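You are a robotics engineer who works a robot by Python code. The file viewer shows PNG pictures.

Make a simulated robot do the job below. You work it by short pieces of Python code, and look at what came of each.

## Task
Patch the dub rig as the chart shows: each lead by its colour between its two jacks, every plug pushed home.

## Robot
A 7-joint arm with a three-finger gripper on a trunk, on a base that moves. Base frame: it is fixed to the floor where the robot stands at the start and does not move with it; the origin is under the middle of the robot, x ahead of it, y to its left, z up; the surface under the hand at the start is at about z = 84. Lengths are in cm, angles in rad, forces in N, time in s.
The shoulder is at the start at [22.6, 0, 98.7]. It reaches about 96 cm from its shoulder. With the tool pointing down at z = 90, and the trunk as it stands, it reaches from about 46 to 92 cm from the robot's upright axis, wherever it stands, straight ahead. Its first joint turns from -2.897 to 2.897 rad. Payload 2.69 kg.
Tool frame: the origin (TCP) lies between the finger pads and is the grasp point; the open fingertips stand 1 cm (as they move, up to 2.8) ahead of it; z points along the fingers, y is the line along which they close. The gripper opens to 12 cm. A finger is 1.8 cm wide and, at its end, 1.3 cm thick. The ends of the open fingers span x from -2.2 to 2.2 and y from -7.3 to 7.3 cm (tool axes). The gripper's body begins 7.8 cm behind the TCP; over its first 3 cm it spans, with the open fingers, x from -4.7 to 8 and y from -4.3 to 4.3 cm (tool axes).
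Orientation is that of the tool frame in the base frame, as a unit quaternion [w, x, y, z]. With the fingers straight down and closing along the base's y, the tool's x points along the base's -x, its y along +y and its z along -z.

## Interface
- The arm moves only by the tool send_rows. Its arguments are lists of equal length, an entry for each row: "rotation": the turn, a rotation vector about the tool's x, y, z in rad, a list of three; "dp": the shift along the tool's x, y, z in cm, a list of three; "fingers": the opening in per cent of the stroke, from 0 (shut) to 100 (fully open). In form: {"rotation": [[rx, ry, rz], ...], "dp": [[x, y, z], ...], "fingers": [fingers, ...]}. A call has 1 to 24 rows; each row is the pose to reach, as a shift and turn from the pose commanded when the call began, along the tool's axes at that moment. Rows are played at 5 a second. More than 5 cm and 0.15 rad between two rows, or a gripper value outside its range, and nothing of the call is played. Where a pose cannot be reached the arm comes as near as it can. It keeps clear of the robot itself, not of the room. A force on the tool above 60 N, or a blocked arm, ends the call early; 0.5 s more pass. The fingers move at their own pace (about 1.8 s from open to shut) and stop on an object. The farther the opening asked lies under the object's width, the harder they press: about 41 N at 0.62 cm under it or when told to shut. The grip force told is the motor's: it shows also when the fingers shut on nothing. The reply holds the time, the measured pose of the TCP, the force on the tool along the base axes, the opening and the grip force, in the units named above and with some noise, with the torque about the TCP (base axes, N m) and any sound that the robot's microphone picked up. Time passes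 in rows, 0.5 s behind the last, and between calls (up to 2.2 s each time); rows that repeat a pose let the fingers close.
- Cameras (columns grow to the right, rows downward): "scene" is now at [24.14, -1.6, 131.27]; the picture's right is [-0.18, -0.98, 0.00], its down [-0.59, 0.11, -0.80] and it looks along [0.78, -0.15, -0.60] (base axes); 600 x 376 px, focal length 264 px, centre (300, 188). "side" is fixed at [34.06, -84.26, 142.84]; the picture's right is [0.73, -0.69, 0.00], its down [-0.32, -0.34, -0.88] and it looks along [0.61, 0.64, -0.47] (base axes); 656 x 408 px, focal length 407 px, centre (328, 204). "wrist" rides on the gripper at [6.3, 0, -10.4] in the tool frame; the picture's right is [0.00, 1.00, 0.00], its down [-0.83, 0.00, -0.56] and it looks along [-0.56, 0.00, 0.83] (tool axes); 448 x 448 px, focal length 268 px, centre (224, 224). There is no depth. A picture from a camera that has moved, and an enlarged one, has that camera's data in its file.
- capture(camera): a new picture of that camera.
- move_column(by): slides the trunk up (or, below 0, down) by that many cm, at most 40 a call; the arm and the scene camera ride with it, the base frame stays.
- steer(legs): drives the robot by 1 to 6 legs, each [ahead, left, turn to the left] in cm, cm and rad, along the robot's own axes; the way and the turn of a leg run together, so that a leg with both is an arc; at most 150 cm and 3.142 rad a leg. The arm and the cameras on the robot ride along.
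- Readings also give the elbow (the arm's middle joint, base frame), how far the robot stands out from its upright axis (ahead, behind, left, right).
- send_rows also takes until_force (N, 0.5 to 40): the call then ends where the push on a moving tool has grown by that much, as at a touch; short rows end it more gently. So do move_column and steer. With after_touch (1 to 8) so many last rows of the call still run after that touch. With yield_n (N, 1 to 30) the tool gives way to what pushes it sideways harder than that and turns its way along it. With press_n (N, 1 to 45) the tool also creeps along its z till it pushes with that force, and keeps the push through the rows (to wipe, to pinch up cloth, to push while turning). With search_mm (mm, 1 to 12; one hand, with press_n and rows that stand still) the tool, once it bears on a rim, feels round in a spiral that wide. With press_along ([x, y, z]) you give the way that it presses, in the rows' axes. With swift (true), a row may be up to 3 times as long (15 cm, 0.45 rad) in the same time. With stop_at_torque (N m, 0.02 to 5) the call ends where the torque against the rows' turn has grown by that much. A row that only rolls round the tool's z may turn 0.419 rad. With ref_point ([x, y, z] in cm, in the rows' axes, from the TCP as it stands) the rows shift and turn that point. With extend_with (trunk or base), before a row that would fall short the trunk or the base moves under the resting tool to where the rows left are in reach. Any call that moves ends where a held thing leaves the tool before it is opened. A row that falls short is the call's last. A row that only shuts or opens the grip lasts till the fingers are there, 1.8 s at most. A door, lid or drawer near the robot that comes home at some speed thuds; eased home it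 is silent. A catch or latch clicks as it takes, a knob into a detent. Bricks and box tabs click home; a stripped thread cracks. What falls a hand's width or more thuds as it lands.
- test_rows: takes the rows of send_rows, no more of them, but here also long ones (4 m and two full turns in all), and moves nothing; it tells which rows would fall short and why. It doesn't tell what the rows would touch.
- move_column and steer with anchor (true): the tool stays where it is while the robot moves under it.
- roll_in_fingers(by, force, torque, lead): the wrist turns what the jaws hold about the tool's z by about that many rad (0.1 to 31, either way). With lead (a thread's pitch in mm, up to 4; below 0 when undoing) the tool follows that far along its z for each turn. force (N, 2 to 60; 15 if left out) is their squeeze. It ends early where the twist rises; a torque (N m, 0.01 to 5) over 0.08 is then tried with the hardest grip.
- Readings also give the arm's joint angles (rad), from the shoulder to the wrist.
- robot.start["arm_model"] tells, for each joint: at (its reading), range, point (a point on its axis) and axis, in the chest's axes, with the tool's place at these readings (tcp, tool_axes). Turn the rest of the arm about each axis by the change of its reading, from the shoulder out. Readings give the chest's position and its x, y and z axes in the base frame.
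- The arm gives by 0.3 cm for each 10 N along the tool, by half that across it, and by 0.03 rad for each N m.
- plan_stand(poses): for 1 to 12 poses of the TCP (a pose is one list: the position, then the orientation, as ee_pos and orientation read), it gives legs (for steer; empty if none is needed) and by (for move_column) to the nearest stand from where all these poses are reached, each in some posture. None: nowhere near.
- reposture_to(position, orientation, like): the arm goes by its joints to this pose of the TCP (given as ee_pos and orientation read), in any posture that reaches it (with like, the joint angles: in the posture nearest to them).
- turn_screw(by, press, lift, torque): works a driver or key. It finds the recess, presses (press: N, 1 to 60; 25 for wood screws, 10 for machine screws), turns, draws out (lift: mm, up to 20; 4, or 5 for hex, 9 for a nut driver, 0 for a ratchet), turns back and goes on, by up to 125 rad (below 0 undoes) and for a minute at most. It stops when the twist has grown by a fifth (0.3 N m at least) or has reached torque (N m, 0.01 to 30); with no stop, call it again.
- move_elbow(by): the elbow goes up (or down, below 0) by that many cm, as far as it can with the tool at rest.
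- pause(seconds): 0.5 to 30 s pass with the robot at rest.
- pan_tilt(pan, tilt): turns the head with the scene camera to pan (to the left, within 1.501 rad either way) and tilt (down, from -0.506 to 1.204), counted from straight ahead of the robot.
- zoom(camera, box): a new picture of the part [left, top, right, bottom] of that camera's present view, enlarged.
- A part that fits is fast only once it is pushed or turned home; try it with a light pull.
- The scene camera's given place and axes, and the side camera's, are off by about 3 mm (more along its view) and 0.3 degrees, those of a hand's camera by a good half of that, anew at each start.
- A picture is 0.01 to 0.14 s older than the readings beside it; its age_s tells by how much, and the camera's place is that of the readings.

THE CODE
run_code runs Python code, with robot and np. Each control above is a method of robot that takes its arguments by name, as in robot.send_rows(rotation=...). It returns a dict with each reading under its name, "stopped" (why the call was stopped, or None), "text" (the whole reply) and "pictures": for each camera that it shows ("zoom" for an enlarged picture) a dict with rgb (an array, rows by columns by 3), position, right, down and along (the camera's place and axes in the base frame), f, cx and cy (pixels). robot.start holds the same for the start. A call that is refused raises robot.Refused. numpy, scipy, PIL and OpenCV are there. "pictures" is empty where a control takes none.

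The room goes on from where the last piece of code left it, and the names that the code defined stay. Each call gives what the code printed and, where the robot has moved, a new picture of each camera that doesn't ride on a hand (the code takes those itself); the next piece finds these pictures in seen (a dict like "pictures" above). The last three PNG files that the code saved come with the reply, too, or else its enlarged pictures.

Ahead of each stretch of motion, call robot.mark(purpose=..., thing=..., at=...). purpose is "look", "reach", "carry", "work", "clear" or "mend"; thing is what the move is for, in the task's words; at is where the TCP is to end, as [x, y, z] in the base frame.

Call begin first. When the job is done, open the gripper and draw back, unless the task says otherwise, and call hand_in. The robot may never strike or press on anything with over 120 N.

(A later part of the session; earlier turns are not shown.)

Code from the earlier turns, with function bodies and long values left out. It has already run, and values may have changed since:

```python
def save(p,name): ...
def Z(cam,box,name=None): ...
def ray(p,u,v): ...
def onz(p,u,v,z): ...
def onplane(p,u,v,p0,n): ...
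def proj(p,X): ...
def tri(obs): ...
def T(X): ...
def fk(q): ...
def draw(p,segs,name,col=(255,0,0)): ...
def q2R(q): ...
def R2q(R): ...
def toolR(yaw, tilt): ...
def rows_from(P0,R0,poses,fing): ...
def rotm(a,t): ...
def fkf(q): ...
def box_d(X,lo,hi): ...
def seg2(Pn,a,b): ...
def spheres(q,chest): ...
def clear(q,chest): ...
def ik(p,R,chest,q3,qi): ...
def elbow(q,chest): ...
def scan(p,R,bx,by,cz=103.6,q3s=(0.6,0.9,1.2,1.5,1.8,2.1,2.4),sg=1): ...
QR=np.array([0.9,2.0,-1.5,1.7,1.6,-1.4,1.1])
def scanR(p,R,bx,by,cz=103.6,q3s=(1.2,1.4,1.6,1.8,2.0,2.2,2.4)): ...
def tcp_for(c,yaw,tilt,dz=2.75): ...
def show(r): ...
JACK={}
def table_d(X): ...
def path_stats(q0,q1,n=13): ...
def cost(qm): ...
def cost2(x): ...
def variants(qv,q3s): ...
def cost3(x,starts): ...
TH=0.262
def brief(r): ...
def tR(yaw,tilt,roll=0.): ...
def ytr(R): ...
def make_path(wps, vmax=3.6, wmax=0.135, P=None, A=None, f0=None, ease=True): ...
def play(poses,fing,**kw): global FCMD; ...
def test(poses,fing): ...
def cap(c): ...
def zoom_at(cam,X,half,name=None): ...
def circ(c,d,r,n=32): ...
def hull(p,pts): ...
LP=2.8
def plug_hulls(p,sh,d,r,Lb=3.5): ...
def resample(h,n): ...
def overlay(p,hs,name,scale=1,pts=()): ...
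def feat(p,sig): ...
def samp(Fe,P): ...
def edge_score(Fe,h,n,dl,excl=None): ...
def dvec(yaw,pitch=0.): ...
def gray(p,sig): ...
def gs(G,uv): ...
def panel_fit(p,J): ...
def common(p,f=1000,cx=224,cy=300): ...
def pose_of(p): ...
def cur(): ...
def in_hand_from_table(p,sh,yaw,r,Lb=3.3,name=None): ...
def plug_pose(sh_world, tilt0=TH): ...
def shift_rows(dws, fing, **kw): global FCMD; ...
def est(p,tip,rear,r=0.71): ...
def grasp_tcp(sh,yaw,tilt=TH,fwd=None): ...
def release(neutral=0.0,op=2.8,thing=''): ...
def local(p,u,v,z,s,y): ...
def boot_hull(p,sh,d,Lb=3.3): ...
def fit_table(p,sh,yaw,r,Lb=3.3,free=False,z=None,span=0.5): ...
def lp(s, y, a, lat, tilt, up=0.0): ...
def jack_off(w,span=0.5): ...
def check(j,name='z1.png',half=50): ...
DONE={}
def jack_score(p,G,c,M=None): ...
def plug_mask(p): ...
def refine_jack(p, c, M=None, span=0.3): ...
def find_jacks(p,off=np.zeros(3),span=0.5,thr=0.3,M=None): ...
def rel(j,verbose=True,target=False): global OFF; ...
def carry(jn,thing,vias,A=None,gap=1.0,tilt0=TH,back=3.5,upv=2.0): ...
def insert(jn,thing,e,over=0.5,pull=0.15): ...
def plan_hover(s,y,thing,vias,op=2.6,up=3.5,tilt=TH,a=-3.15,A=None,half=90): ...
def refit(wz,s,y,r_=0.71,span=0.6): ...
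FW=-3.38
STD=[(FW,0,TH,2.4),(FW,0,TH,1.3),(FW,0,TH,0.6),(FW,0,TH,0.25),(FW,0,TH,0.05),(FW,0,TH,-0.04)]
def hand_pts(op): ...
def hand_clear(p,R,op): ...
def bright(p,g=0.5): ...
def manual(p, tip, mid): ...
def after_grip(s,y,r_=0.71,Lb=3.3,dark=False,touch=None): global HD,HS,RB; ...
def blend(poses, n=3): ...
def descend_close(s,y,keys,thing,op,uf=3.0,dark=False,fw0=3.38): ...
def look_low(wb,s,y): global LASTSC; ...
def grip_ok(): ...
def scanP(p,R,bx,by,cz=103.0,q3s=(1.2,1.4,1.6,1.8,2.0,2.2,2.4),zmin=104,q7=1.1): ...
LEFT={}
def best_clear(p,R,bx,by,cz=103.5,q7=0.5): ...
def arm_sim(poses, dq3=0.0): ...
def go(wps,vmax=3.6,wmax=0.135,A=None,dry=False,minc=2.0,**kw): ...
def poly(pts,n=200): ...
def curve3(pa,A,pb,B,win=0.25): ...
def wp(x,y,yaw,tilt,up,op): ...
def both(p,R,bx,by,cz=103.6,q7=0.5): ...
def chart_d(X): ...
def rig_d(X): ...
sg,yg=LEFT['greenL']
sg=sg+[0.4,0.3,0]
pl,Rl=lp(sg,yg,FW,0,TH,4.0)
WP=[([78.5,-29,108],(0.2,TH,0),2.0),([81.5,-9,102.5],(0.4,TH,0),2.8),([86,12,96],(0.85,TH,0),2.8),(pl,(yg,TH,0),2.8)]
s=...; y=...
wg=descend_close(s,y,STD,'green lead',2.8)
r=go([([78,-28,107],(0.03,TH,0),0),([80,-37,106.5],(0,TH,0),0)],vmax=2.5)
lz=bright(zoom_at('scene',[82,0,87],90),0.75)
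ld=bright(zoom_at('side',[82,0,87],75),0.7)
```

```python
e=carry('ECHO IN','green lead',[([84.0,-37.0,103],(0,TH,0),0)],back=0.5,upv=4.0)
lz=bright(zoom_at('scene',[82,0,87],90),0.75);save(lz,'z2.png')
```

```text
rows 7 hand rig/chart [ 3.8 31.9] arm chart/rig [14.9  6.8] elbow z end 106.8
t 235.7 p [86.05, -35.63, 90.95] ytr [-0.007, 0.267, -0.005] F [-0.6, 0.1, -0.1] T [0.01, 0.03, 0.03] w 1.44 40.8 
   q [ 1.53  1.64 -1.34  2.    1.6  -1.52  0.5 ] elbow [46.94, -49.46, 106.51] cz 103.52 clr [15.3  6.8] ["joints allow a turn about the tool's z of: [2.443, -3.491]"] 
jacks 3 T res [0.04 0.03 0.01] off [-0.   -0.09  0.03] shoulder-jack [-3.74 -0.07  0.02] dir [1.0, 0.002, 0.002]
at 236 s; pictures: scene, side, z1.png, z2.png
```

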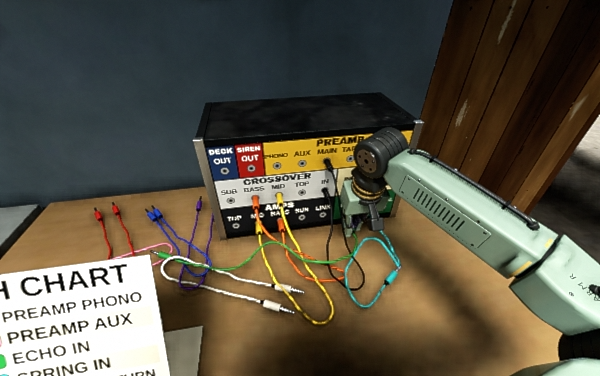

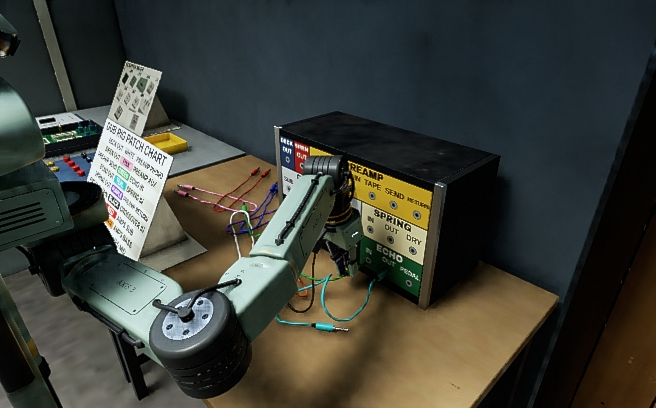

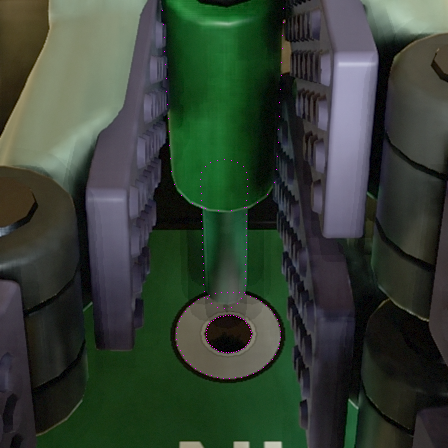

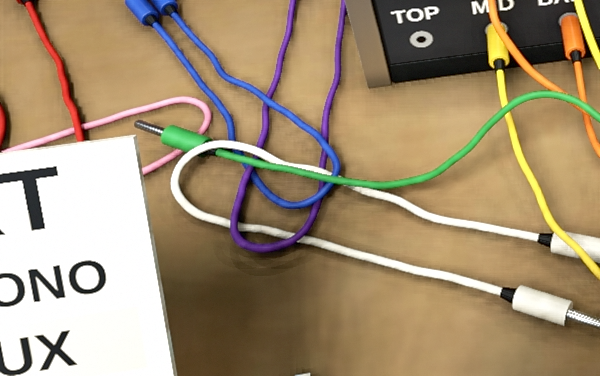

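```python
ok=insert('ECHO IN','green lead',e)
td=bright(zoom_at('side',[74,-40,86],60),0.75);save(td,'z2.png')
fz=bright(zoom_at('scene',[76,-30,88],95),0.8);save(fz,'z3.png')
```

```text
t 237.2 p [86.88, -35.6, 91.13] ytr [-0.008, 0.263, -0.003] F [-0.6, 0.6, 1.5] T [-0.02, -0.09, 0.0] w 1.44 41.0 
   q [ 1.5   1.64 -1.34  1.97  1.59 -1.52  0.49] elbow [48.07, -49.3, 106.54] cz 103.52 clr [15.3  5.9] ["joints allow a turn about the tool's z of: [2.443, -3.491]", "stopped in row 5: the force on the tool changed by as much as was asked; the commanded pose now lies on the row's line, as far along as the tool got"] STOP:stopped in row 5: the force on the tool changed by as much as was asked; the commanded pose now lies on the row's line, as far along as the tool got
jacks 2  res [0.04 0.05] off [0.14 0.01 0.09] shoulder-jack [-2.78 -0.04  0.11] dir [1.0, 0.003, 0.001]
ODD
at 237 s; pictures: scene, side, z1.png, z2.png, z3.png
```

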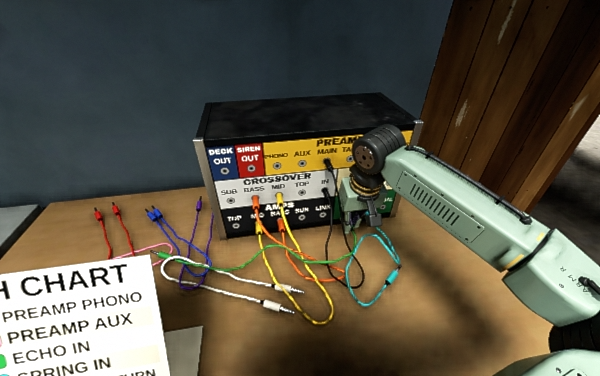

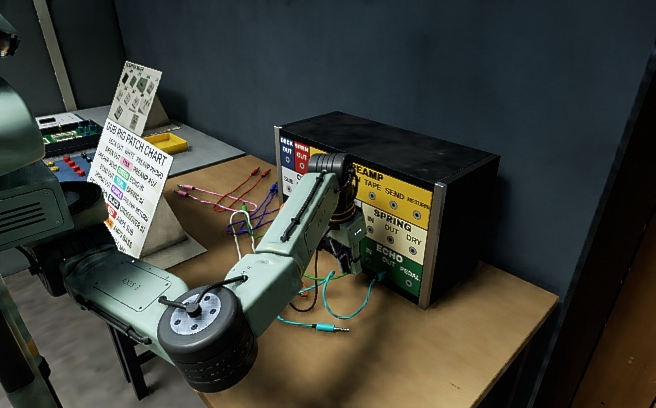

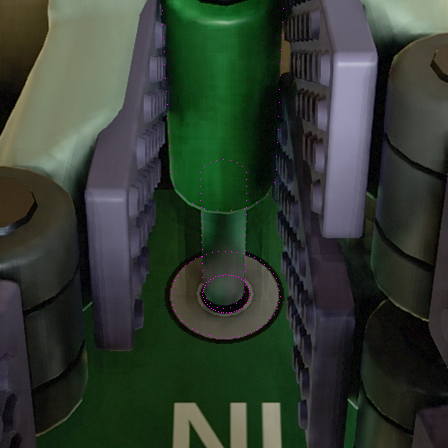

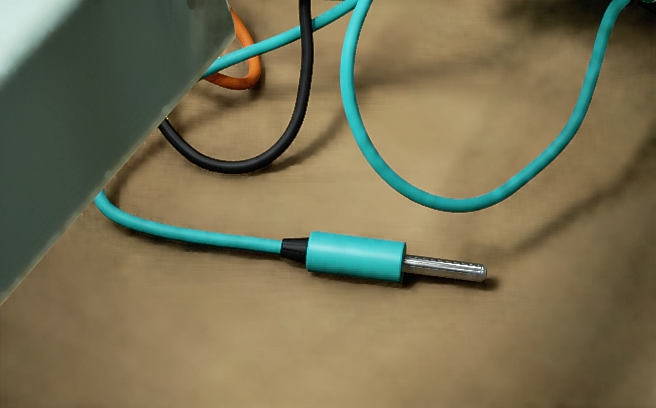

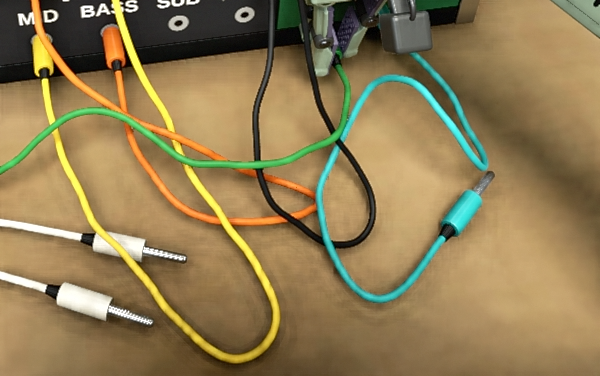

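```python
j=JACK['ECHO IN'];e=rel(j,target=True);check(j,'z2.png',half=38)
r=shift_rows([[-0.2,-e[1],-e[2]-0.02],[-0.1,-e[1],-e[2]-0.02]],0)
e=rel(j,target=True);check(j,'z3.png',half=38)
ok=insert('ECHO IN','green lead',e)
```

```text
jacks 3 T res [0.05 0.05 0.01] off [ 0.14 -0.02  0.1 ] shoulder-jack [-2.78 -0.01  0.1 ] dir [1.0, 0.003, 0.001]
t 237.9 p [86.8, -35.64, 90.85] ytr [-0.004, 0.263, -0.003] F [-1.3, 0.7, 0.4] T [0.04, 0.06, 0.01] w 1.44 41.0 
   q [ 1.5   1.64 -1.34  1.97  1.59 -1.52  0.49] elbow [48.01, -49.12, 106.27] cz 103.52 clr [15.3  6. ] ["joints allow a turn about the tool's z of: [2.443, -3.491]"] 
jacks 3 T res [0.04 0.04 0.01] off [ 0.05 -0.01  0.02] shoulder-jack [-2.98 -0.01 -0.11] dir [1.0, 0.004, -0.003]
t 239.6 p [88.4, -35.58, 91.06] ytr [-0.012, 0.263, -0.0] F [-9.0, 0.8, 1.7] T [0.02, 0.06, 0.06] w 1.44 40.4 
   q [ 1.46  1.64 -1.35  1.92  1.59 -1.53  0.49] elbow [49.51, -48.98, 106.22] cz 103.47 clr [15.2  4.2] ["joints allow a turn about the tool's z of: [2.443, -3.491]"] 
jacks 2  res [0.04 0.05] off [0.16 0.11 0.02] shoulder-jack [-1.27  0.02  0.13] dir [1.0, -0.002, -0.0]
t 241.4 p [89.71, -35.49, 90.94] ytr [-0.012, 0.257, -0.0] F [-14.6, 1.0, 1.0] T [0.03, 0.21, 0.09] w 1.44 41.0 
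   q [ 1.42  1.64 -1.35  1.87  1.58 -1.53  0.48] elbow [50.86, -48.41, 106.3] cz 103.48 clr [15.2  2.8] ["joints allow a turn about the tool's z of: [2.443, -3.316]", 'heard: snap'] 
jacks 3  res [0.02 0.01 0.04] off [0.18 0.03 0.08] shoulder-jack [-0.01  0.02  0.09] dir [1.0, -0.003, -0.007]
t 242.3 p [89.65, -35.52, 90.95] ytr [-0.01, 0.271, -0.001] F [2.1, 1.1, 0.6] T [0.06, -0.08, 0.09] w 1.44 40.7 
   q [ 1.43  1.63 -1.35  1.89  1.57 -1.52  0.48] elbow [50.52, -48.57, 106.34] cz 103.48 clr [15.1  3.1] ['mean force: [1.6, 1.64, 0.93]', "joints allow a turn about the tool's z of: [2.443, -3.491]"] 
jacks 3  res [0.02 0.02 0.04] off [0.18 0.01 0.04] shoulder-jack [-0.01  0.01  0.07] dir [1.0, -0.001, 0.007]
HOLDS
at 242 s; pictures: scene, side, z2.png, z3.png, z1.png
```

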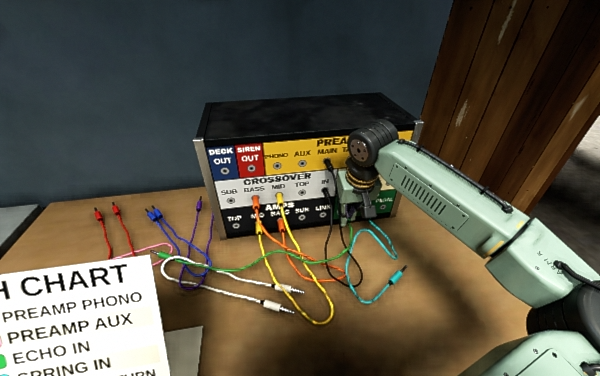

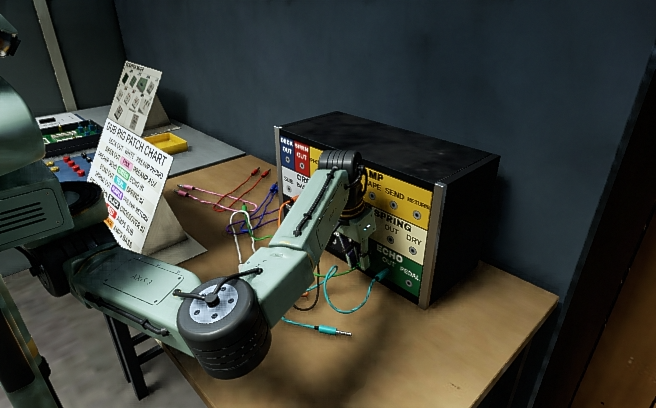

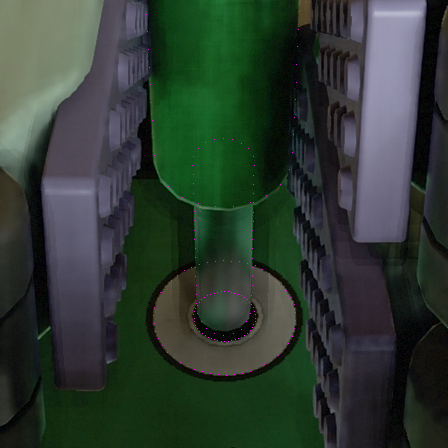

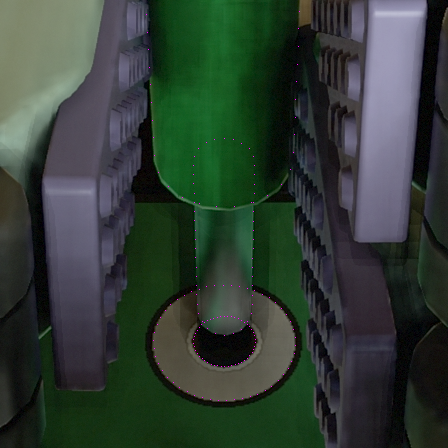

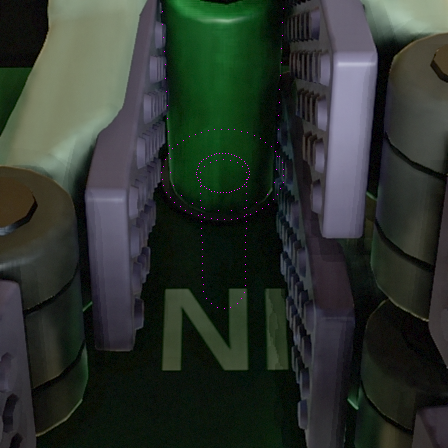

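```python
def insert(jn,thing,e,over=0.5,pull=0.18):
    j=JACK[jn];robot.mark(purpose='work',thing=thing,at=(cur()[0]-e).tolist())
    D=-e[0];lat=np.array([0,-e[1],-e[2]+0.02])
    x0=max(D-LP-0.45,0.05);xs=np.r_[x0,np.linspace(x0,D-1.05,7)[1:]]
    r=shift_rows([lat+[x,0,0] for x in xs],0,until_force=14)
    e=rel(j);D=-e[0]
    if D>1.7 or abs(e[1])>0.3 or abs(e[2])>0.35: check(j);print('ODD');return False
    if not r['stopped']: D=0.5*(D+min(r['wrist_force'][0],0)*0.03)+0.5*1.05
    xs=list(np.linspace(0,D+over,8)[1:])+[D+over]
    r=shift_rows([[x,0,0] for x in xs],0,until_force=35)
    snap='snap' in r['text'];e=rel(j);Fx=r['wrist_force'][0]
    if not snap or r['stopped']: check(j);print('NO SNAP / STOP');return False
    back=max(-Fx,0)*0.040+pull
    r=shift_rows([[-back*0.6,0,0],[-back,0,0],[-back,0,0],[-back,0,0]],0);e=rel(j);check(j)
    ok=r['mean force'][0]>1.0 and e[0]>-0.3 and 'heard' not in r['text']
    print('HOLDS' if ok else 'CHECK');DONE[jn]=thing;return ok
release(0.08,2.8,'green lead');P,R=cur()
td=bright(zoom_at('side',[74,-43,86],60),0.75);save(td,'z2.png')
fz=bright(zoom_at('scene',[76,-42,88],55),0.8);save(fz,'z3.png')
```

```text
t 243.3 p [89.52, -35.59, 90.94] ytr [-0.01, 0.271, -0.001] F [0.8, 0.4, 0.0] T [0.0, 0.01, -0.02] w 2.79 0.1 
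   q [ 1.44  1.63 -1.35  1.89  1.57 -1.52  0.48] elbow [50.52, -48.97, 106.34] cz 103.48 clr [15.1  3.2] ["joints allow a turn about the tool's z of: [2.443, -3.491]"]
at 243 s; pictures: scene, side, z2.png, z3.png
```

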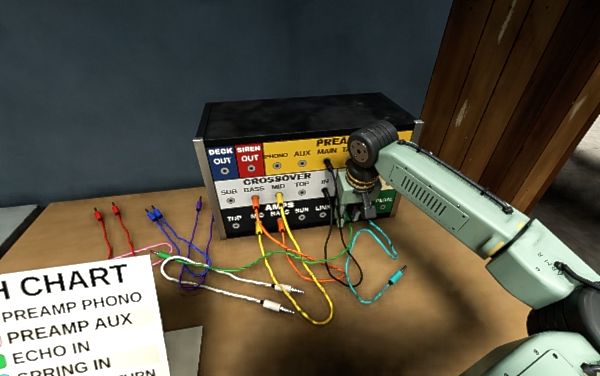

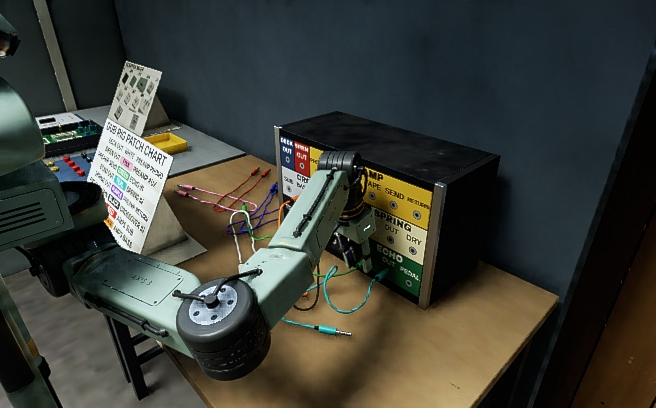

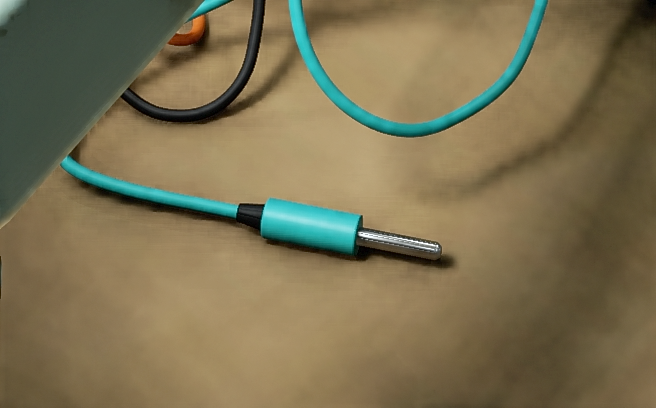

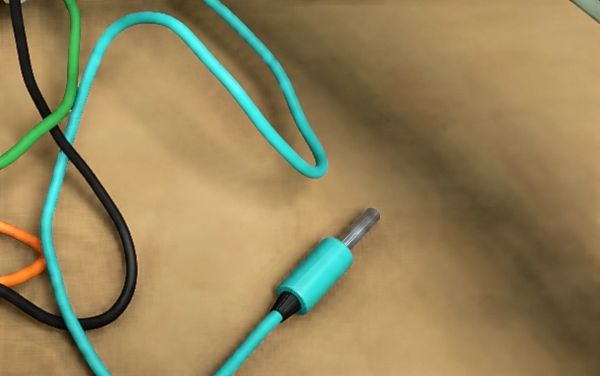

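```python
s,y,L=est(td,(441,252),(264,218));s,y,_,_,_=fit_table(td,s,y,0.71,span=0.2);s=s+[0.15,0.15,0];print(s,y,L)
P,R=cur()
wz=plan_hover(s,y,'teal lead',[(P+[-1.3,-0.3,4.0],(0,TH,0),2.8),(P+[-3.5,-3.5,11.0],(-0.1,TH,0),2.8),([76,-42.5,102],(-0.6,TH,0),2.8),([71,-40.5,96.5],(y,TH,0),2.8)],op=2.8,a=FW)
if wz is not None:
    s,y=refit(wz,s,y,span=0.8);save(cap('wrist'),'z2.png')
```

```text
[ 74.72 -43.62  84.71] -1.0205991843186224 6.372484183383105
rows 15 hand rig/chart [ 0.2 28.4] arm chart/rig [14.9  3.4] elbow z end 110.5
t 246.8 p [72.88, -40.78, 91.06] ytr [-1.021, 0.258, -0.009] F [-0.3, 1.1, -0.5] T [-0.05, 0.02, 0.0] w 2.79 0.0 
   q [ 1.83  1.77 -1.35  2.26  1.61 -1.59  1.48] elbow [36.6, -48.5, 111.22] cz 103.27 clr [15.1 17. ] ["joints allow a turn about the tool's z of: [1.396, -4.363]"] 
plug [ 74.81 -43.8   84.71] -1.02 score 8.2
at 247 s; pictures: scene, side, z1.png, z2.png
```

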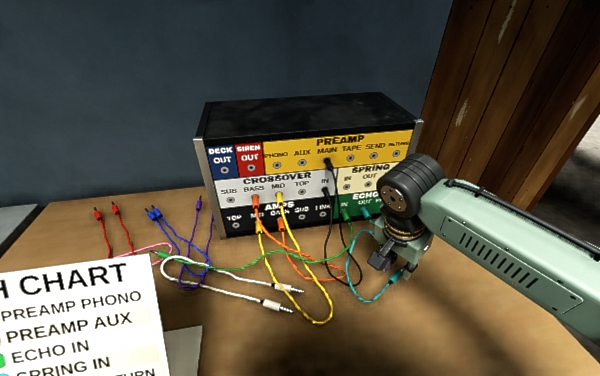

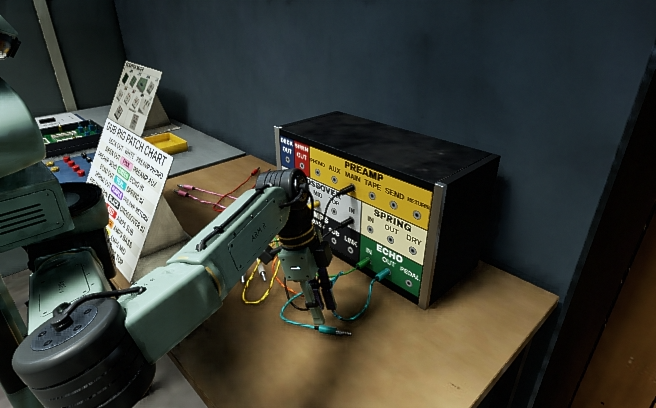

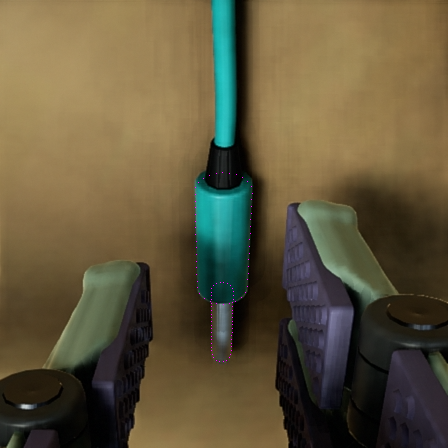

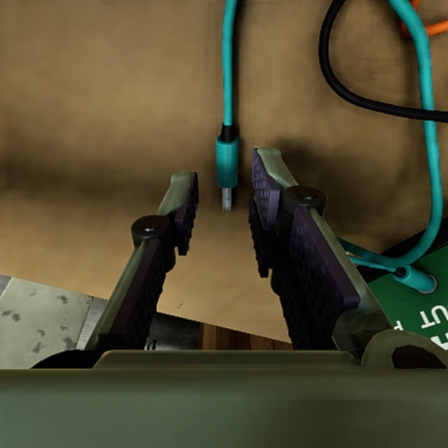

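```python
wg=descend_close(s,y,STD,'teal lead',2.8)
if wg is not None and grip_ok():
    P,R=cur();a=ytr(R)
    e=carry('SPRING IN','teal lead',[(P+[0,-0.5,5],(a[0]+0.05,TH,0),0),([75,-41,101],(-0.45,TH,0),0)],upv=2.0,back=3.5)
    fz=bright(zoom_at('scene',[80,-30,92],95),0.8);save(fz,'z3.png')
```

```text
t 249.0 p [73.12, -40.84, 87.39] ytr [-1.022, 0.258, 0.002] F [-0.2, -0.4, 0.4] T [-0.01, 0.02, 0.01] w 2.79 0.1 
   q [ 1.83  1.72 -1.43  2.29  1.52 -1.55  1.5 ] elbow [36.19, -48.6, 109.36] cz 103.27 clr [15.1 16.9] ["joints allow a turn about the tool's z of: [1.396, -4.363]"] 
forward 3.52 left 0.05 dyaw -0.005 up 0.09 score 7.7
t 250.2 p [73.12, -40.84, 87.39] ytr [-1.029, 0.26, 0.004] F [0.6, 0.2, 1.5] T [0.01, -0.01, -0.01] w 1.43 40.7 
   q [ 1.83  1.72 -1.43  2.29  1.52 -1.55  1.5 ] elbow [36.36, -48.74, 109.09] cz 103.27 clr [15.1 16.9] ['mean force: [0.04, -0.07, 0.34]', "joints allow a turn about the tool's z of: [1.396, -4.363]"] 
HS [-2.78 -0.05  3.53] HD [-0.966, -0.004, 0.26] P [ 73.21 -40.64  87.39] forward 3.6
rows 13 hand rig/chart [ 4.1 28.6] arm chart/rig [14.8  7.4] elbow z end 110.9
t 253.1 p [85.3, -36.08, 99.28] ytr [0.005, 0.269, 0.007] F [0.5, 0.4, -0.5] T [0.0, -0.01, -0.03] w 1.43 41.0 
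   q [ 1.52  1.74 -1.19  1.92  1.75 -1.62  0.45] elbow [47.19, -48.75, 110.58] cz 103.3 clr [15.1  7.5] ["joints allow a turn about the tool's z of: [2.618, -3.491]"] 
jacks 4 T res [0.04 0.05 0.05 0.01] off [ 0.06  0.08 -0.04] shoulder-jack [-3.94 -0.27 -0.02] dir [1.0, 0.006, 0.006]
at 253 s; pictures: scene, side, z2.png, z1.png, z3.png
```

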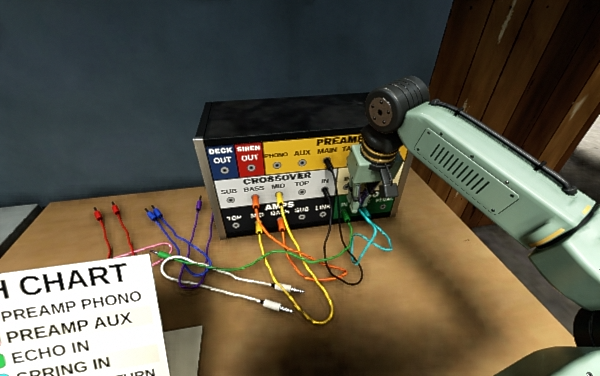

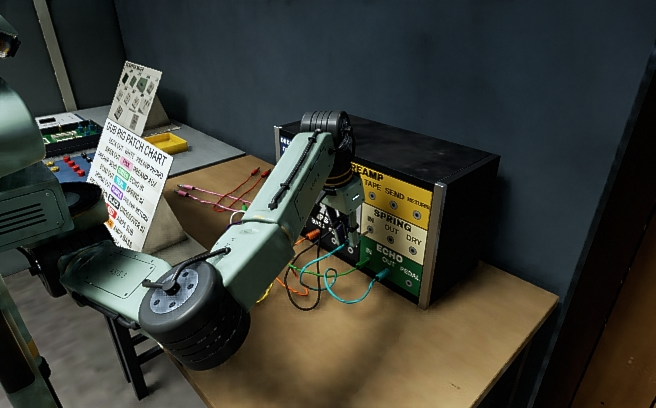

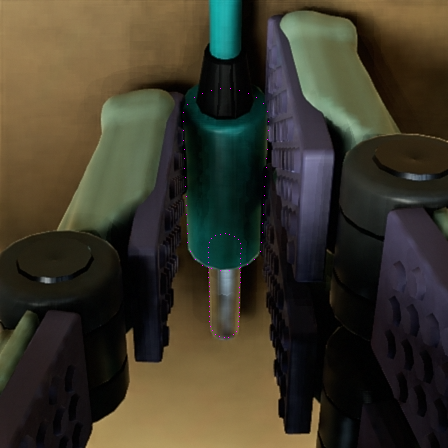

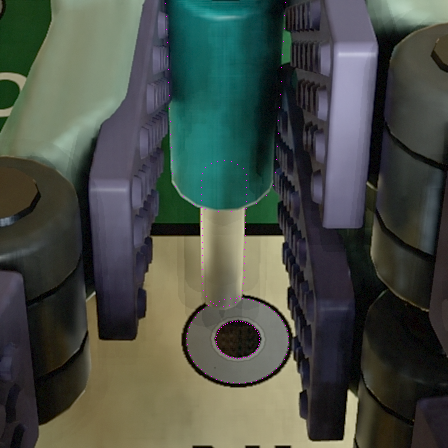

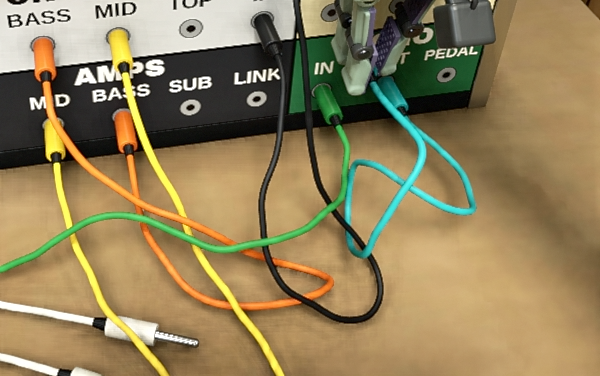

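```python
ok=insert('SPRING IN','teal lead',e+[0,0,0.04])
lz=bright(zoom_at('scene',[92,5,85],70),0.75);save(lz,'z2.png')
ld=bright(zoom_at('side',[88,8,85],55),0.7);save(ld,'z3.png')
```

```text
t 255.0 p [88.07, -35.68, 99.29] ytr [0.001, 0.265, 0.004] F [-3.1, -1.0, 0.0] T [-0.02, 0.09, -0.11] w 1.43 40.5 
   q [ 1.45  1.75 -1.22  1.84  1.73 -1.61  0.45] elbow [49.62, -48.19, 110.94] cz 103.63 clr [15.2  4.9] ["joints allow a turn about the tool's z of: [2.618, -3.316]"] 
jacks 6  res [0.05 0.01 0.03 0.03 0.01 0.06] off [ 0.25  0.16 -0.02] shoulder-jack [-1.28  0.03  0.02] dir [1.0, 0.0, 0.004]
t 256.8 p [89.45, -35.63, 99.38] ytr [0.005, 0.259, 0.005] F [-13.2, 0.9, 1.2] T [0.05, 0.28, -0.03] w 1.43 41.0 
   q [ 1.4   1.75 -1.23  1.79  1.72 -1.62  0.43] elbow [50.99, -47.84, 111.17] cz 103.7 clr [15.3  3.5] ["joints allow a turn about the tool's z of: [2.618, -3.316]", 'heard: snap'] 
jacks 6  res [0.06 0.03 0.05 0.04 0.03 0.05] off [ 0.15 -0.03 -0.  ] shoulder-jack [0.1  0.02 0.02] dir [1.0, 0.006, -0.006]
t 257.9 p [89.47, -35.67, 99.26] ytr [0.003, 0.277, 0.006] F [5.3, 0.7, 0.3] T [-0.01, -0.1, 0.03] w 1.43 40.7 
   q [ 1.42  1.74 -1.23  1.81  1.71 -1.61  0.44] elbow [51.0, -48.19, 110.77] cz 103.71 clr [15.3  4. ] ['mean force: [5.02, 0.75, 0.62]', "joints allow a turn about the tool's z of: [2.618, -3.316]"] 
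jacks 6  res [0.05 0.01 0.03 0.02 0.01 0.05] off [ 0.18  0.04 -0.12] shoulder-jack [ 0.09  0.02 -0.01] dir [1.0, 0.005, 0.014]
HOLDS
at 258 s; pictures: scene, side, z1.png, z2.png, z3.png
```

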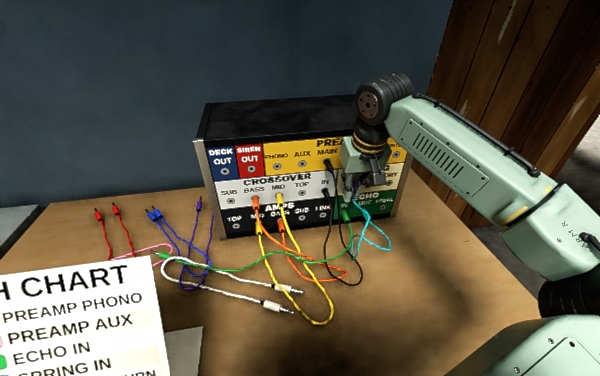

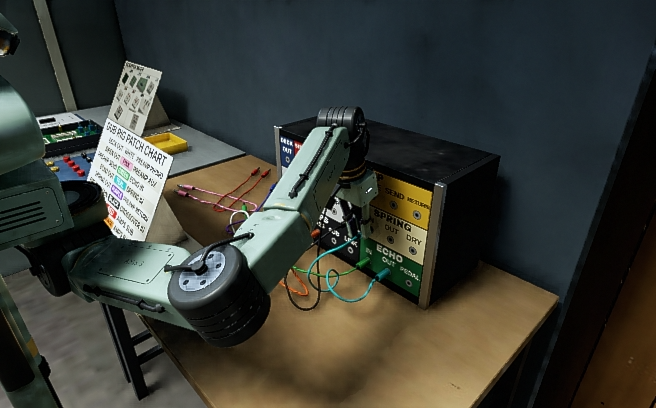

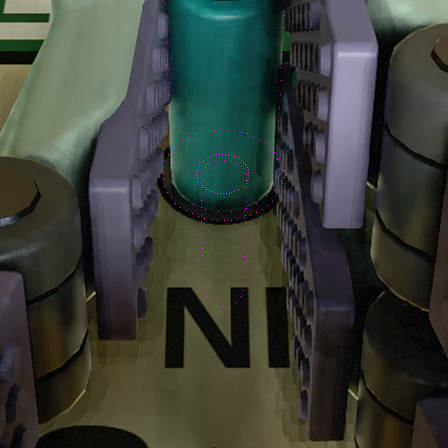

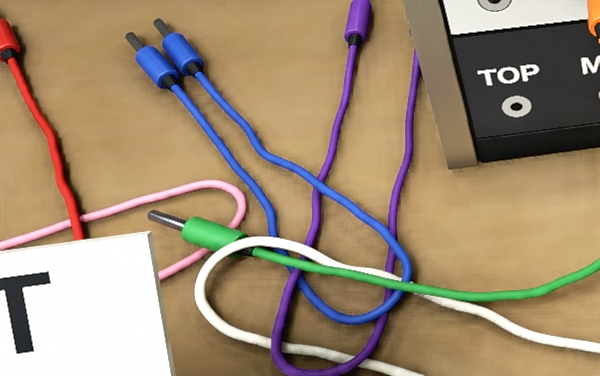

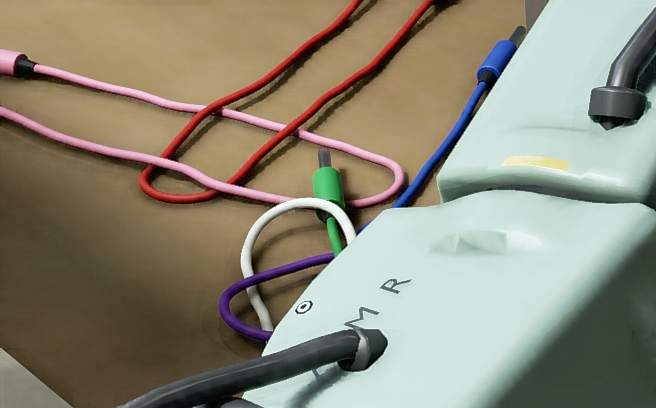

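```python
save(bright(zoom_at('scene',[86,3,85],30),0.7),'z1.png')
mz=bright(zoom_at('scene',[100,16,85],60),0.7);save(mz,'z2.png')
for nm,(u,v) in dict(greenTip=(150,213),greenRear=(240,243),blueX=(320,185),blueR=(405,280),blueBend=(355,320),purpleBend=(320,372),whiteBend=(200,290),pinkBend=(240,205),whiteTop=(300,252)).items(): print(nm,onz(lz,u,v,84.5))
```

```text
greenTip [92.07 13.41 84.5 ]
greenRear [88.9   7.88 84.5 ]
blueX [92.49  4.08 84.5 ]
blueR [84.69 -1.46 84.5 ]
blueBend [82.58  0.91 84.5 ]
purpleBend [79.75  2.27 84.5 ]
whiteBend [86.01  9.36 84.5 ]
pinkBend [91.75  8.43 84.5 ]
whiteTop [87.65  4.46 84.5 ]
at 258 s; pictures: z1.png, z2.png
```

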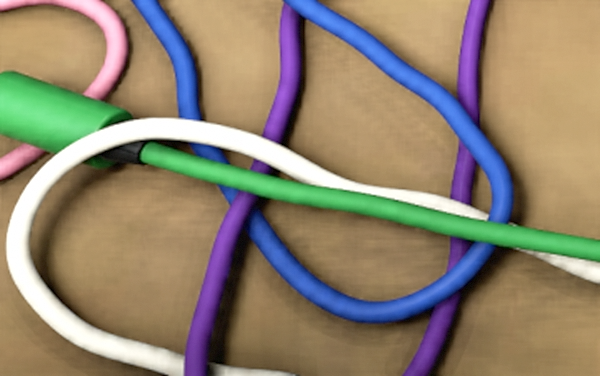

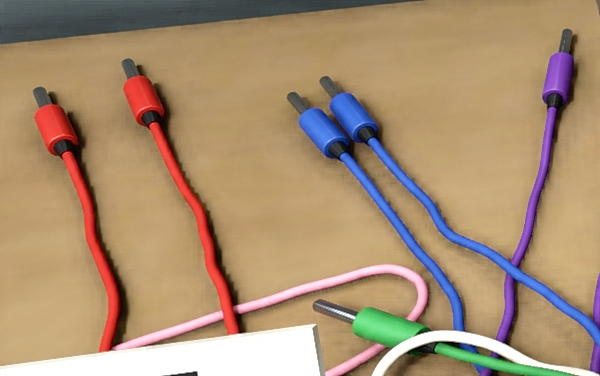

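```python
for nm,tip,rear in [('blueL',(292,95),(337,148)),('blueR',(324,78),(366,133)),('redL',(39,89),(62,145)),('redR',(127,60),(149,116))]:
    s,y,L=est(mz,tip,rear);s,y,_,_,sc=fit_table(mz,s,y,0.71,span=0.3);LEFT[nm]=(s+[-0.2,0.3,0],y);print(nm,s,round(y,2),round(L,1))
def search(poses,bxs,bys,zmin=106):
    out=[]
    for bx in bxs:
        for by in bys:
            w_=[];
            for pose in poses:
                b=[x for x in both(*pose,bx,by) if x[0]>=zmin]
                w_.append(min([min(x[1],x[2]) for x in b]) if b else -9)
            out.append((min(w_),bx,by))
    return sorted(out,reverse=True)[:5]
print('blueR',search([lp(*LEFT['blueR'],FW,0,TH)],(10,12,14,16,18),(-12,-9,-6,-3)))
print('redR',search([lp(*LEFT['redR'],FW,0,TH)],(22,24,26,28),(-20,-17,-14,-11)))
print('pinch',search([lp([90.3,4.2],0,0,0,0.1)],(8,11,14,17),(-12,-8,-4,0)))
```

```text
blueL [106.15  17.12  84.71] 0.63 6.4
blueR [107.25  15.71  84.71] 0.58 6.5
redL [109.2   32.01  84.71] 0.56 6.3
redR [110.99  27.96  84.71] 0.52 6.4
blueR [(1.7, 12, -3), (1.4, 12, -6), (1.2, 12, -9), (1.2, 12, -12), (1.0, 10, -6)]
redR [(3.4, 24, -20), (2.0, 22, -14), (2.0, 22, -17), (1.6, 24, -17), (1.6, 22, -11)]
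pinch [(2.4, 17, -12), (2.3, 17, -4), (2.3, 17, -8), (2.3, 14, -12), (2.2, 17, 0)]
at 258 s; pictures: none, as the robot has not moved
```

```python
def both2(p,R,bx,by,cz=103.6,q7=0.5):
    chest=np.array([bx+12.7,by,cz]);qi=QR.copy();qi[6]=q7;out=[]
    for q3 in np.arange(1.5,2.55,0.2):
        q,e=ik(np.array(p,float),R,chest,-q3,qi)
        if e<0.1: qi=q;c=clear(q,chest);out.append((round(elbow(q,chest)[2]),round(c[0],1),round(c[1],1)))
    return out
for bx,by in [(12,-3),(12,-8),(14,-6),(14,-10),(16,-8),(16,-12),(19,-14),(14,-14)]:
    print(bx,by,both2(*lp(*LEFT['blueR'],FW,0,TH),bx,by))
print()
for bx,by in [(24,-20),(25,-17),(26,-20),(27,-22),(23,-16)]:
    print(bx,by,both2(*lp(*LEFT['redR'],FW,0,TH),bx,by))
```

```text
12 -3 [(106, 4.4, 1.7), (110, 4.0, 1.9), (113, 3.6, 2.4), (115, 3.2, 3.1), (118, 3.4, 4.0), (119, 3.7, 5.2)]
12 -8 [(106, 5.3, 1.3), (109, 5.0, 1.4), (112, 4.3, 1.9), (114, 3.9, 2.5), (116, 3.6, 3.4), (118, 3.5, 4.4)]
14 -6 [(106, 7.1, 0.4), (110, 7.1, 0.6), (114, 6.4, 1.2), (116, 6.1, 2.0), (119, 5.9, 3.1), (120, 5.9, 4.4)]
14 -10 [(106, 8.2, 0.1), (110, 7.8, 0.3), (113, 7.0, 0.8), (116, 6.4, 1.5), (118, 6.0, 2.6), (119, 5.7, 3.7)]
16 -8 [(107, 8.4, -0.7), (111, 8.8, -0.4), (114, 8.7, 0.2), (117, 8.1, 1.2), (120, 7.7, 2.5)]
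16 -12 [(106, 10.2, -0.9), (110, 10.4, -0.7), (114, 9.5, -0.2), (117, 8.7, 0.7), (119, 8.1, 1.9), (121, 7.7, 3.2)]
19 -14 [(107, 11.8, -2.3), (111, 12.0, -2.0), (115, 11.8, -1.5), (118, 11.0, -0.2), (121, 10.2, 1.2)]
14 -14 [(106, 8.4, 0.0), (109, 8.1, 0.2), (112, 7.2, 0.6), (114, 6.4, 1.3), (116, 5.7, 2.1), (118, 5.1, 3.1)]

24 -20 [(107, 4.5, 3.4), (108, 4.6, 3.5), (109, 4.3, 3.9), (110, 3.8, 4.5), (111, 3.0, 5.4), (112, 2.1, 6.5)]
25 -17 [(106, 6.1, 0.5), (109, 6.1, 0.7), (111, 5.7, 1.3), (113, 5.0, 2.5), (115, 4.1, 4.2), (117, 3.2, 6.2)]
26 -20 [(106, 7.1, 0.7), (109, 7.2, 0.8), (111, 6.8, 1.3), (112, 6.2, 2.2), (114, 5.2, 3.6), (115, 4.2, 5.3)]
27 -22 [(106, 8.0, 0.6), (108, 8.0, 0.7), (110, 7.7, 1.1), (112, 7.1, 2.0), (113, 6.1, 3.2), (114, 5.1, 4.7)]
23 -16 [(106, 4.3, 2.4), (109, 4.3, 2.5), (111, 3.9, 3.1), (112, 3.1, 4.0), (114, 2.2, 5.4), (115, 1.4, 7.0)]
at 258 s; pictures: none, as the robot has not moved
```

```python
release(0.2,2.8,'teal lead');P,R=cur()
sb,yb=LEFT['blueR']
robot.mark(purpose='reach',thing='blue lead',at=lp(sb,yb,FW,0,TH)[0].tolist())
r=go([(P+[-1.8,0,3.0],(0,TH,0),2.8),([81,-34,107],(0,TH,0),2.8),([79,-22,107],(0.15,TH,0),2.8)])
r=brief(robot.steer(legs=[[-6,8.8,0]],anchor=True));print(r['robot x, y, heading'])
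pl,Rl=lp(sb,yb,-6.5,0,0.2,4.0)
WP=[([82,-8,103],(0.35,TH,0),2.8),([88,5,97],(0.5,TH,0),2.8),(pl,(yb,0.2,0),2.8)]
go(WP,dry=True)
```

```text
t 258.6 p [89.47, -35.7, 99.27] ytr [0.005, 0.269, 0.007] F [0.2, 0.5, 0.3] T [0.02, -0.02, 0.02] w 2.78 0.1 
   q [ 1.41  1.74 -1.23  1.8   1.71 -1.61  0.43] elbow [50.69, -47.88, 110.86] cz 103.72 clr [15.4  3.8] ["joints allow a turn about the tool's z of: [2.618, -3.316]"] 
rows 9 hand rig/chart [ 0.6 18.5] arm chart/rig [15.   4.2] elbow z end 116.5
t 260.7 p [79.14, -21.71, 107.1] ytr [0.137, 0.261, -0.006] F [-0.7, -0.2, -0.8] T [0.01, 0.0, 0.01] w 2.78 0.0 
   q [ 1.45  1.91 -0.96  2.11  2.02 -1.68  0.69] elbow [48.78, -46.24, 117.49] cz 103.57 clr [15.3 16.4] ["joints allow a turn about the tool's z of: [0.349, -3.665]"] 
t 263.4 p [79.21, -21.69, 107.15] ytr [0.141, 0.259, -0.002] F [-0.8, 0.6, 0.6] T [0.0, 0.02, 0.02] w 2.78 0.1 
   q [ 1.43  1.86 -1.07  1.84  1.9  -1.71  0.42] elbow [44.03, -38.37, 115.35] cz 103.42 clr [16.9 16.2]  
[13.1, -4.91, 0.007]
rows 16 hand rig/chart [4.6 6.8] arm chart/rig [7.7 0.9] elbow z end 110.1
TOO CLOSE [[16.8, 16.0, 115.2], [16.8, 15.4, 115.2], [16.4, 14.4, 115.2], [14.2, 13.3, 115.3], [12.4, 12.1, 115.3], [11.1, 10.8, 115.3], [10.5, 9.3, 115.2], [10.8, 7.8, 115.0], [10.2, 6.7, 114.6], [9.7, 6.1, 114.1], [9.8, 5.6, 113.4], [10.3, 5.1, 112.6], [10.7, 3.4, 111.8], [9.2, 1.8, 111.0], [8.1, 1.2, 110.3], [7.7, 0.9, 110.1]]
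at 263 s; pictures: scene, side
```

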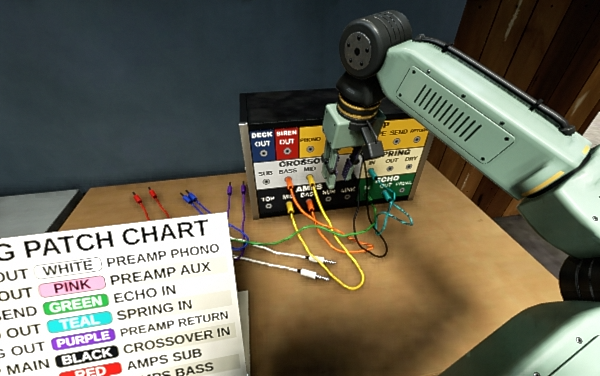

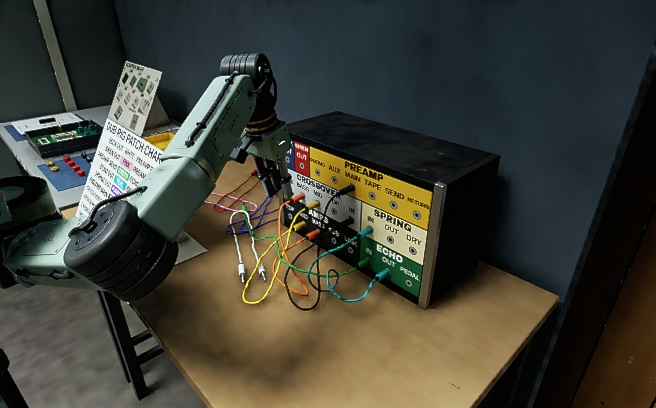

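```python
for k in [(-6.7,-1,0.12),(-6.7,-1,0.2),(-6.7,-1,0.26),(FW,0,TH),(0.5,-1,TH)]: print(k,both2(*lp(sb,yb,*k),13.1,-4.9,103.5))
r=go([([82,-8,103],(0.35,TH,0),2.8),([87,4,98],(0.5,TH,0),2.8),([92.5,10.5,94],(yb,TH,0),2.8)])
if r:
    r=brief(robot.move_elbow(by=8))
    wz=bright(cap('wrist'),0.7);save(wz,'z1.png')
```

```text
(-6.7, -1, 0.12) [(107, 6.3, 0.3), (110, 5.9, 0.5), (113, 5.3, 1.0), (116, 5.0, 1.8), (118, 4.8, 2.9), (120, 5.0, 4.0)]
(-6.7, -1, 0.2) [(107, 7.9, 0.2), (111, 7.9, 0.5), (114, 7.2, 1.0), (117, 6.8, 1.7), (120, 6.6, 2.6), (121, 6.7, 3.6)]
(-6.7, -1, 0.26) [(107, 8.9, 0.0), (111, 8.6, 0.2), (115, 7.9, 0.8), (118, 7.4, 1.5), (121, 7.2, 2.4)]
(-3.38, 0, 0.262) [(106, 6.2, 0.9), (110, 5.8, 1.2), (113, 5.2, 1.7), (116, 4.8, 2.5), (118, 4.7, 3.5), (120, 5.0, 4.7)]
(0.5, -1, 0.262) [(106, 1.4, 1.9), (109, 1.3, 2.1), (111, 0.7, 2.4), (112, 0.6, 3.1), (114, 0.3, 3.8), (115, 0.5, 4.8)]
rows 13 hand rig/chart [4.7 6.9] arm chart/rig [9.6 5.7] elbow z end 112.3
t 266.3 p [92.74, 10.63, 93.99] ytr [0.575, 0.263, 0.004] F [1.0, 0.8, 0.1] T [0.02, 0.0, 0.02] w 2.78 0.2 
   q [ 0.61  1.81 -1.45  1.62  1.7  -1.44  0.47] elbow [66.53, -22.07, 112.25] cz 103.32 clr [10.   5.5] ["joints allow a turn about the tool's z of: [2.618, -3.316]"] 
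t 267.5 p [92.72, 10.63, 94.04] ytr [0.583, 0.262, 0.001] F [0.0, 0.4, -0.5] T [0.02, -0.04, 0.0] w 2.78 0.0 
   q [ 0.6   2.08 -1.71  1.62  1.97 -1.18  0.39] elbow [64.25, -20.05, 120.52] cz 103.48 clr [10.3  5.8]
at 268 s; pictures: scene, side, z1.png
```

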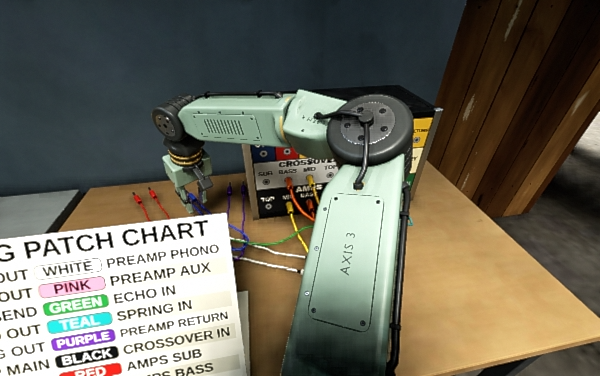

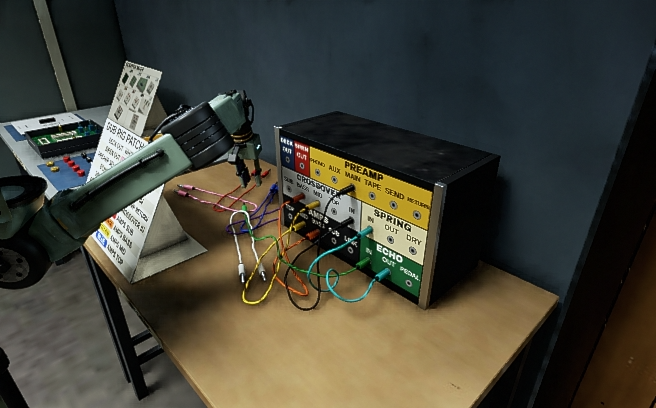

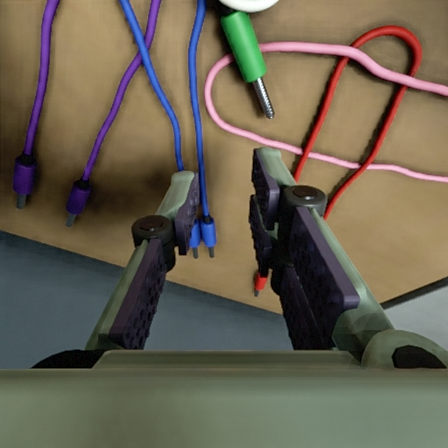

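```python
print(LEFT); print(DONE)
for c in ['scene','side','wrist']:
    p=cap(c); save(p['rgb'],c+'.png') if False else None
    from PIL import Image
    Image.fromarray(p['rgb']).resize((p['rgb'].shape[1]*2,p['rgb'].shape[0]*2),Image.LANCZOS).save(c+'.png')
```

```text
{'redL': (array([109.  ,  32.31,  84.71]), np.float64(0.5582545238992409)), 'redR': (array([110.79,  28.26,  84.71]), np.float64(0.5178847011672266)), 'blueL': (array([105.95,  17.42,  84.71]), np.float64(0.6281706297813401)), 'blueR': (array([107.05,  16.01,  84.71]), np.float64(0.5845903878275346)), 'purple': (array([109.12,   3.51,  84.71]), np.float64(-0.008310492640299138)), 'redL2': (array([108.72,  31.27,  84.71]), np.float64(0.4824754695142959)), 'redR2': (array([110.47,  27.41,  84.71]), np.float64(0.4517160823064163)), 'greenL': (array([91.89, 34.09, 84.71]), np.float64(1.2072084696326448)), 'greenR': (array([96.68, 30.71, 84.71]), np.float64(1.0781486111920973)), 'pinkF': (array([83.25, 36.65, 84.71]), np.float64(2.0243142746717084)), 'pinkN': (array([79.72, 34.98, 84.71]), np.float64(2.0746924837315053)), 'purpleL': (array([108.87,   3.51,  84.71]), np.float64(0.0021773812367349593)), 'purpleR': (array([108.62,  -0.76,  84.71]), np.float64(0.011464932899773359))}
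{'ECHO OUT': 'teal lead', 'AMPS BASS': 'orange lead', 'AMPS MID': 'yellow lead', 'CROSSOVER MID': 'yellow lead', 'CROSSOVER IN': 'black lead', 'PREAMP MAIN': 'black lead', 'CROSSOVER BASS': 'orange lead', 'ECHO IN': 'green lead', 'SPRING IN': 'teal lead'}
at 268 s; pictures: scene.png, side.png, wrist.png
```

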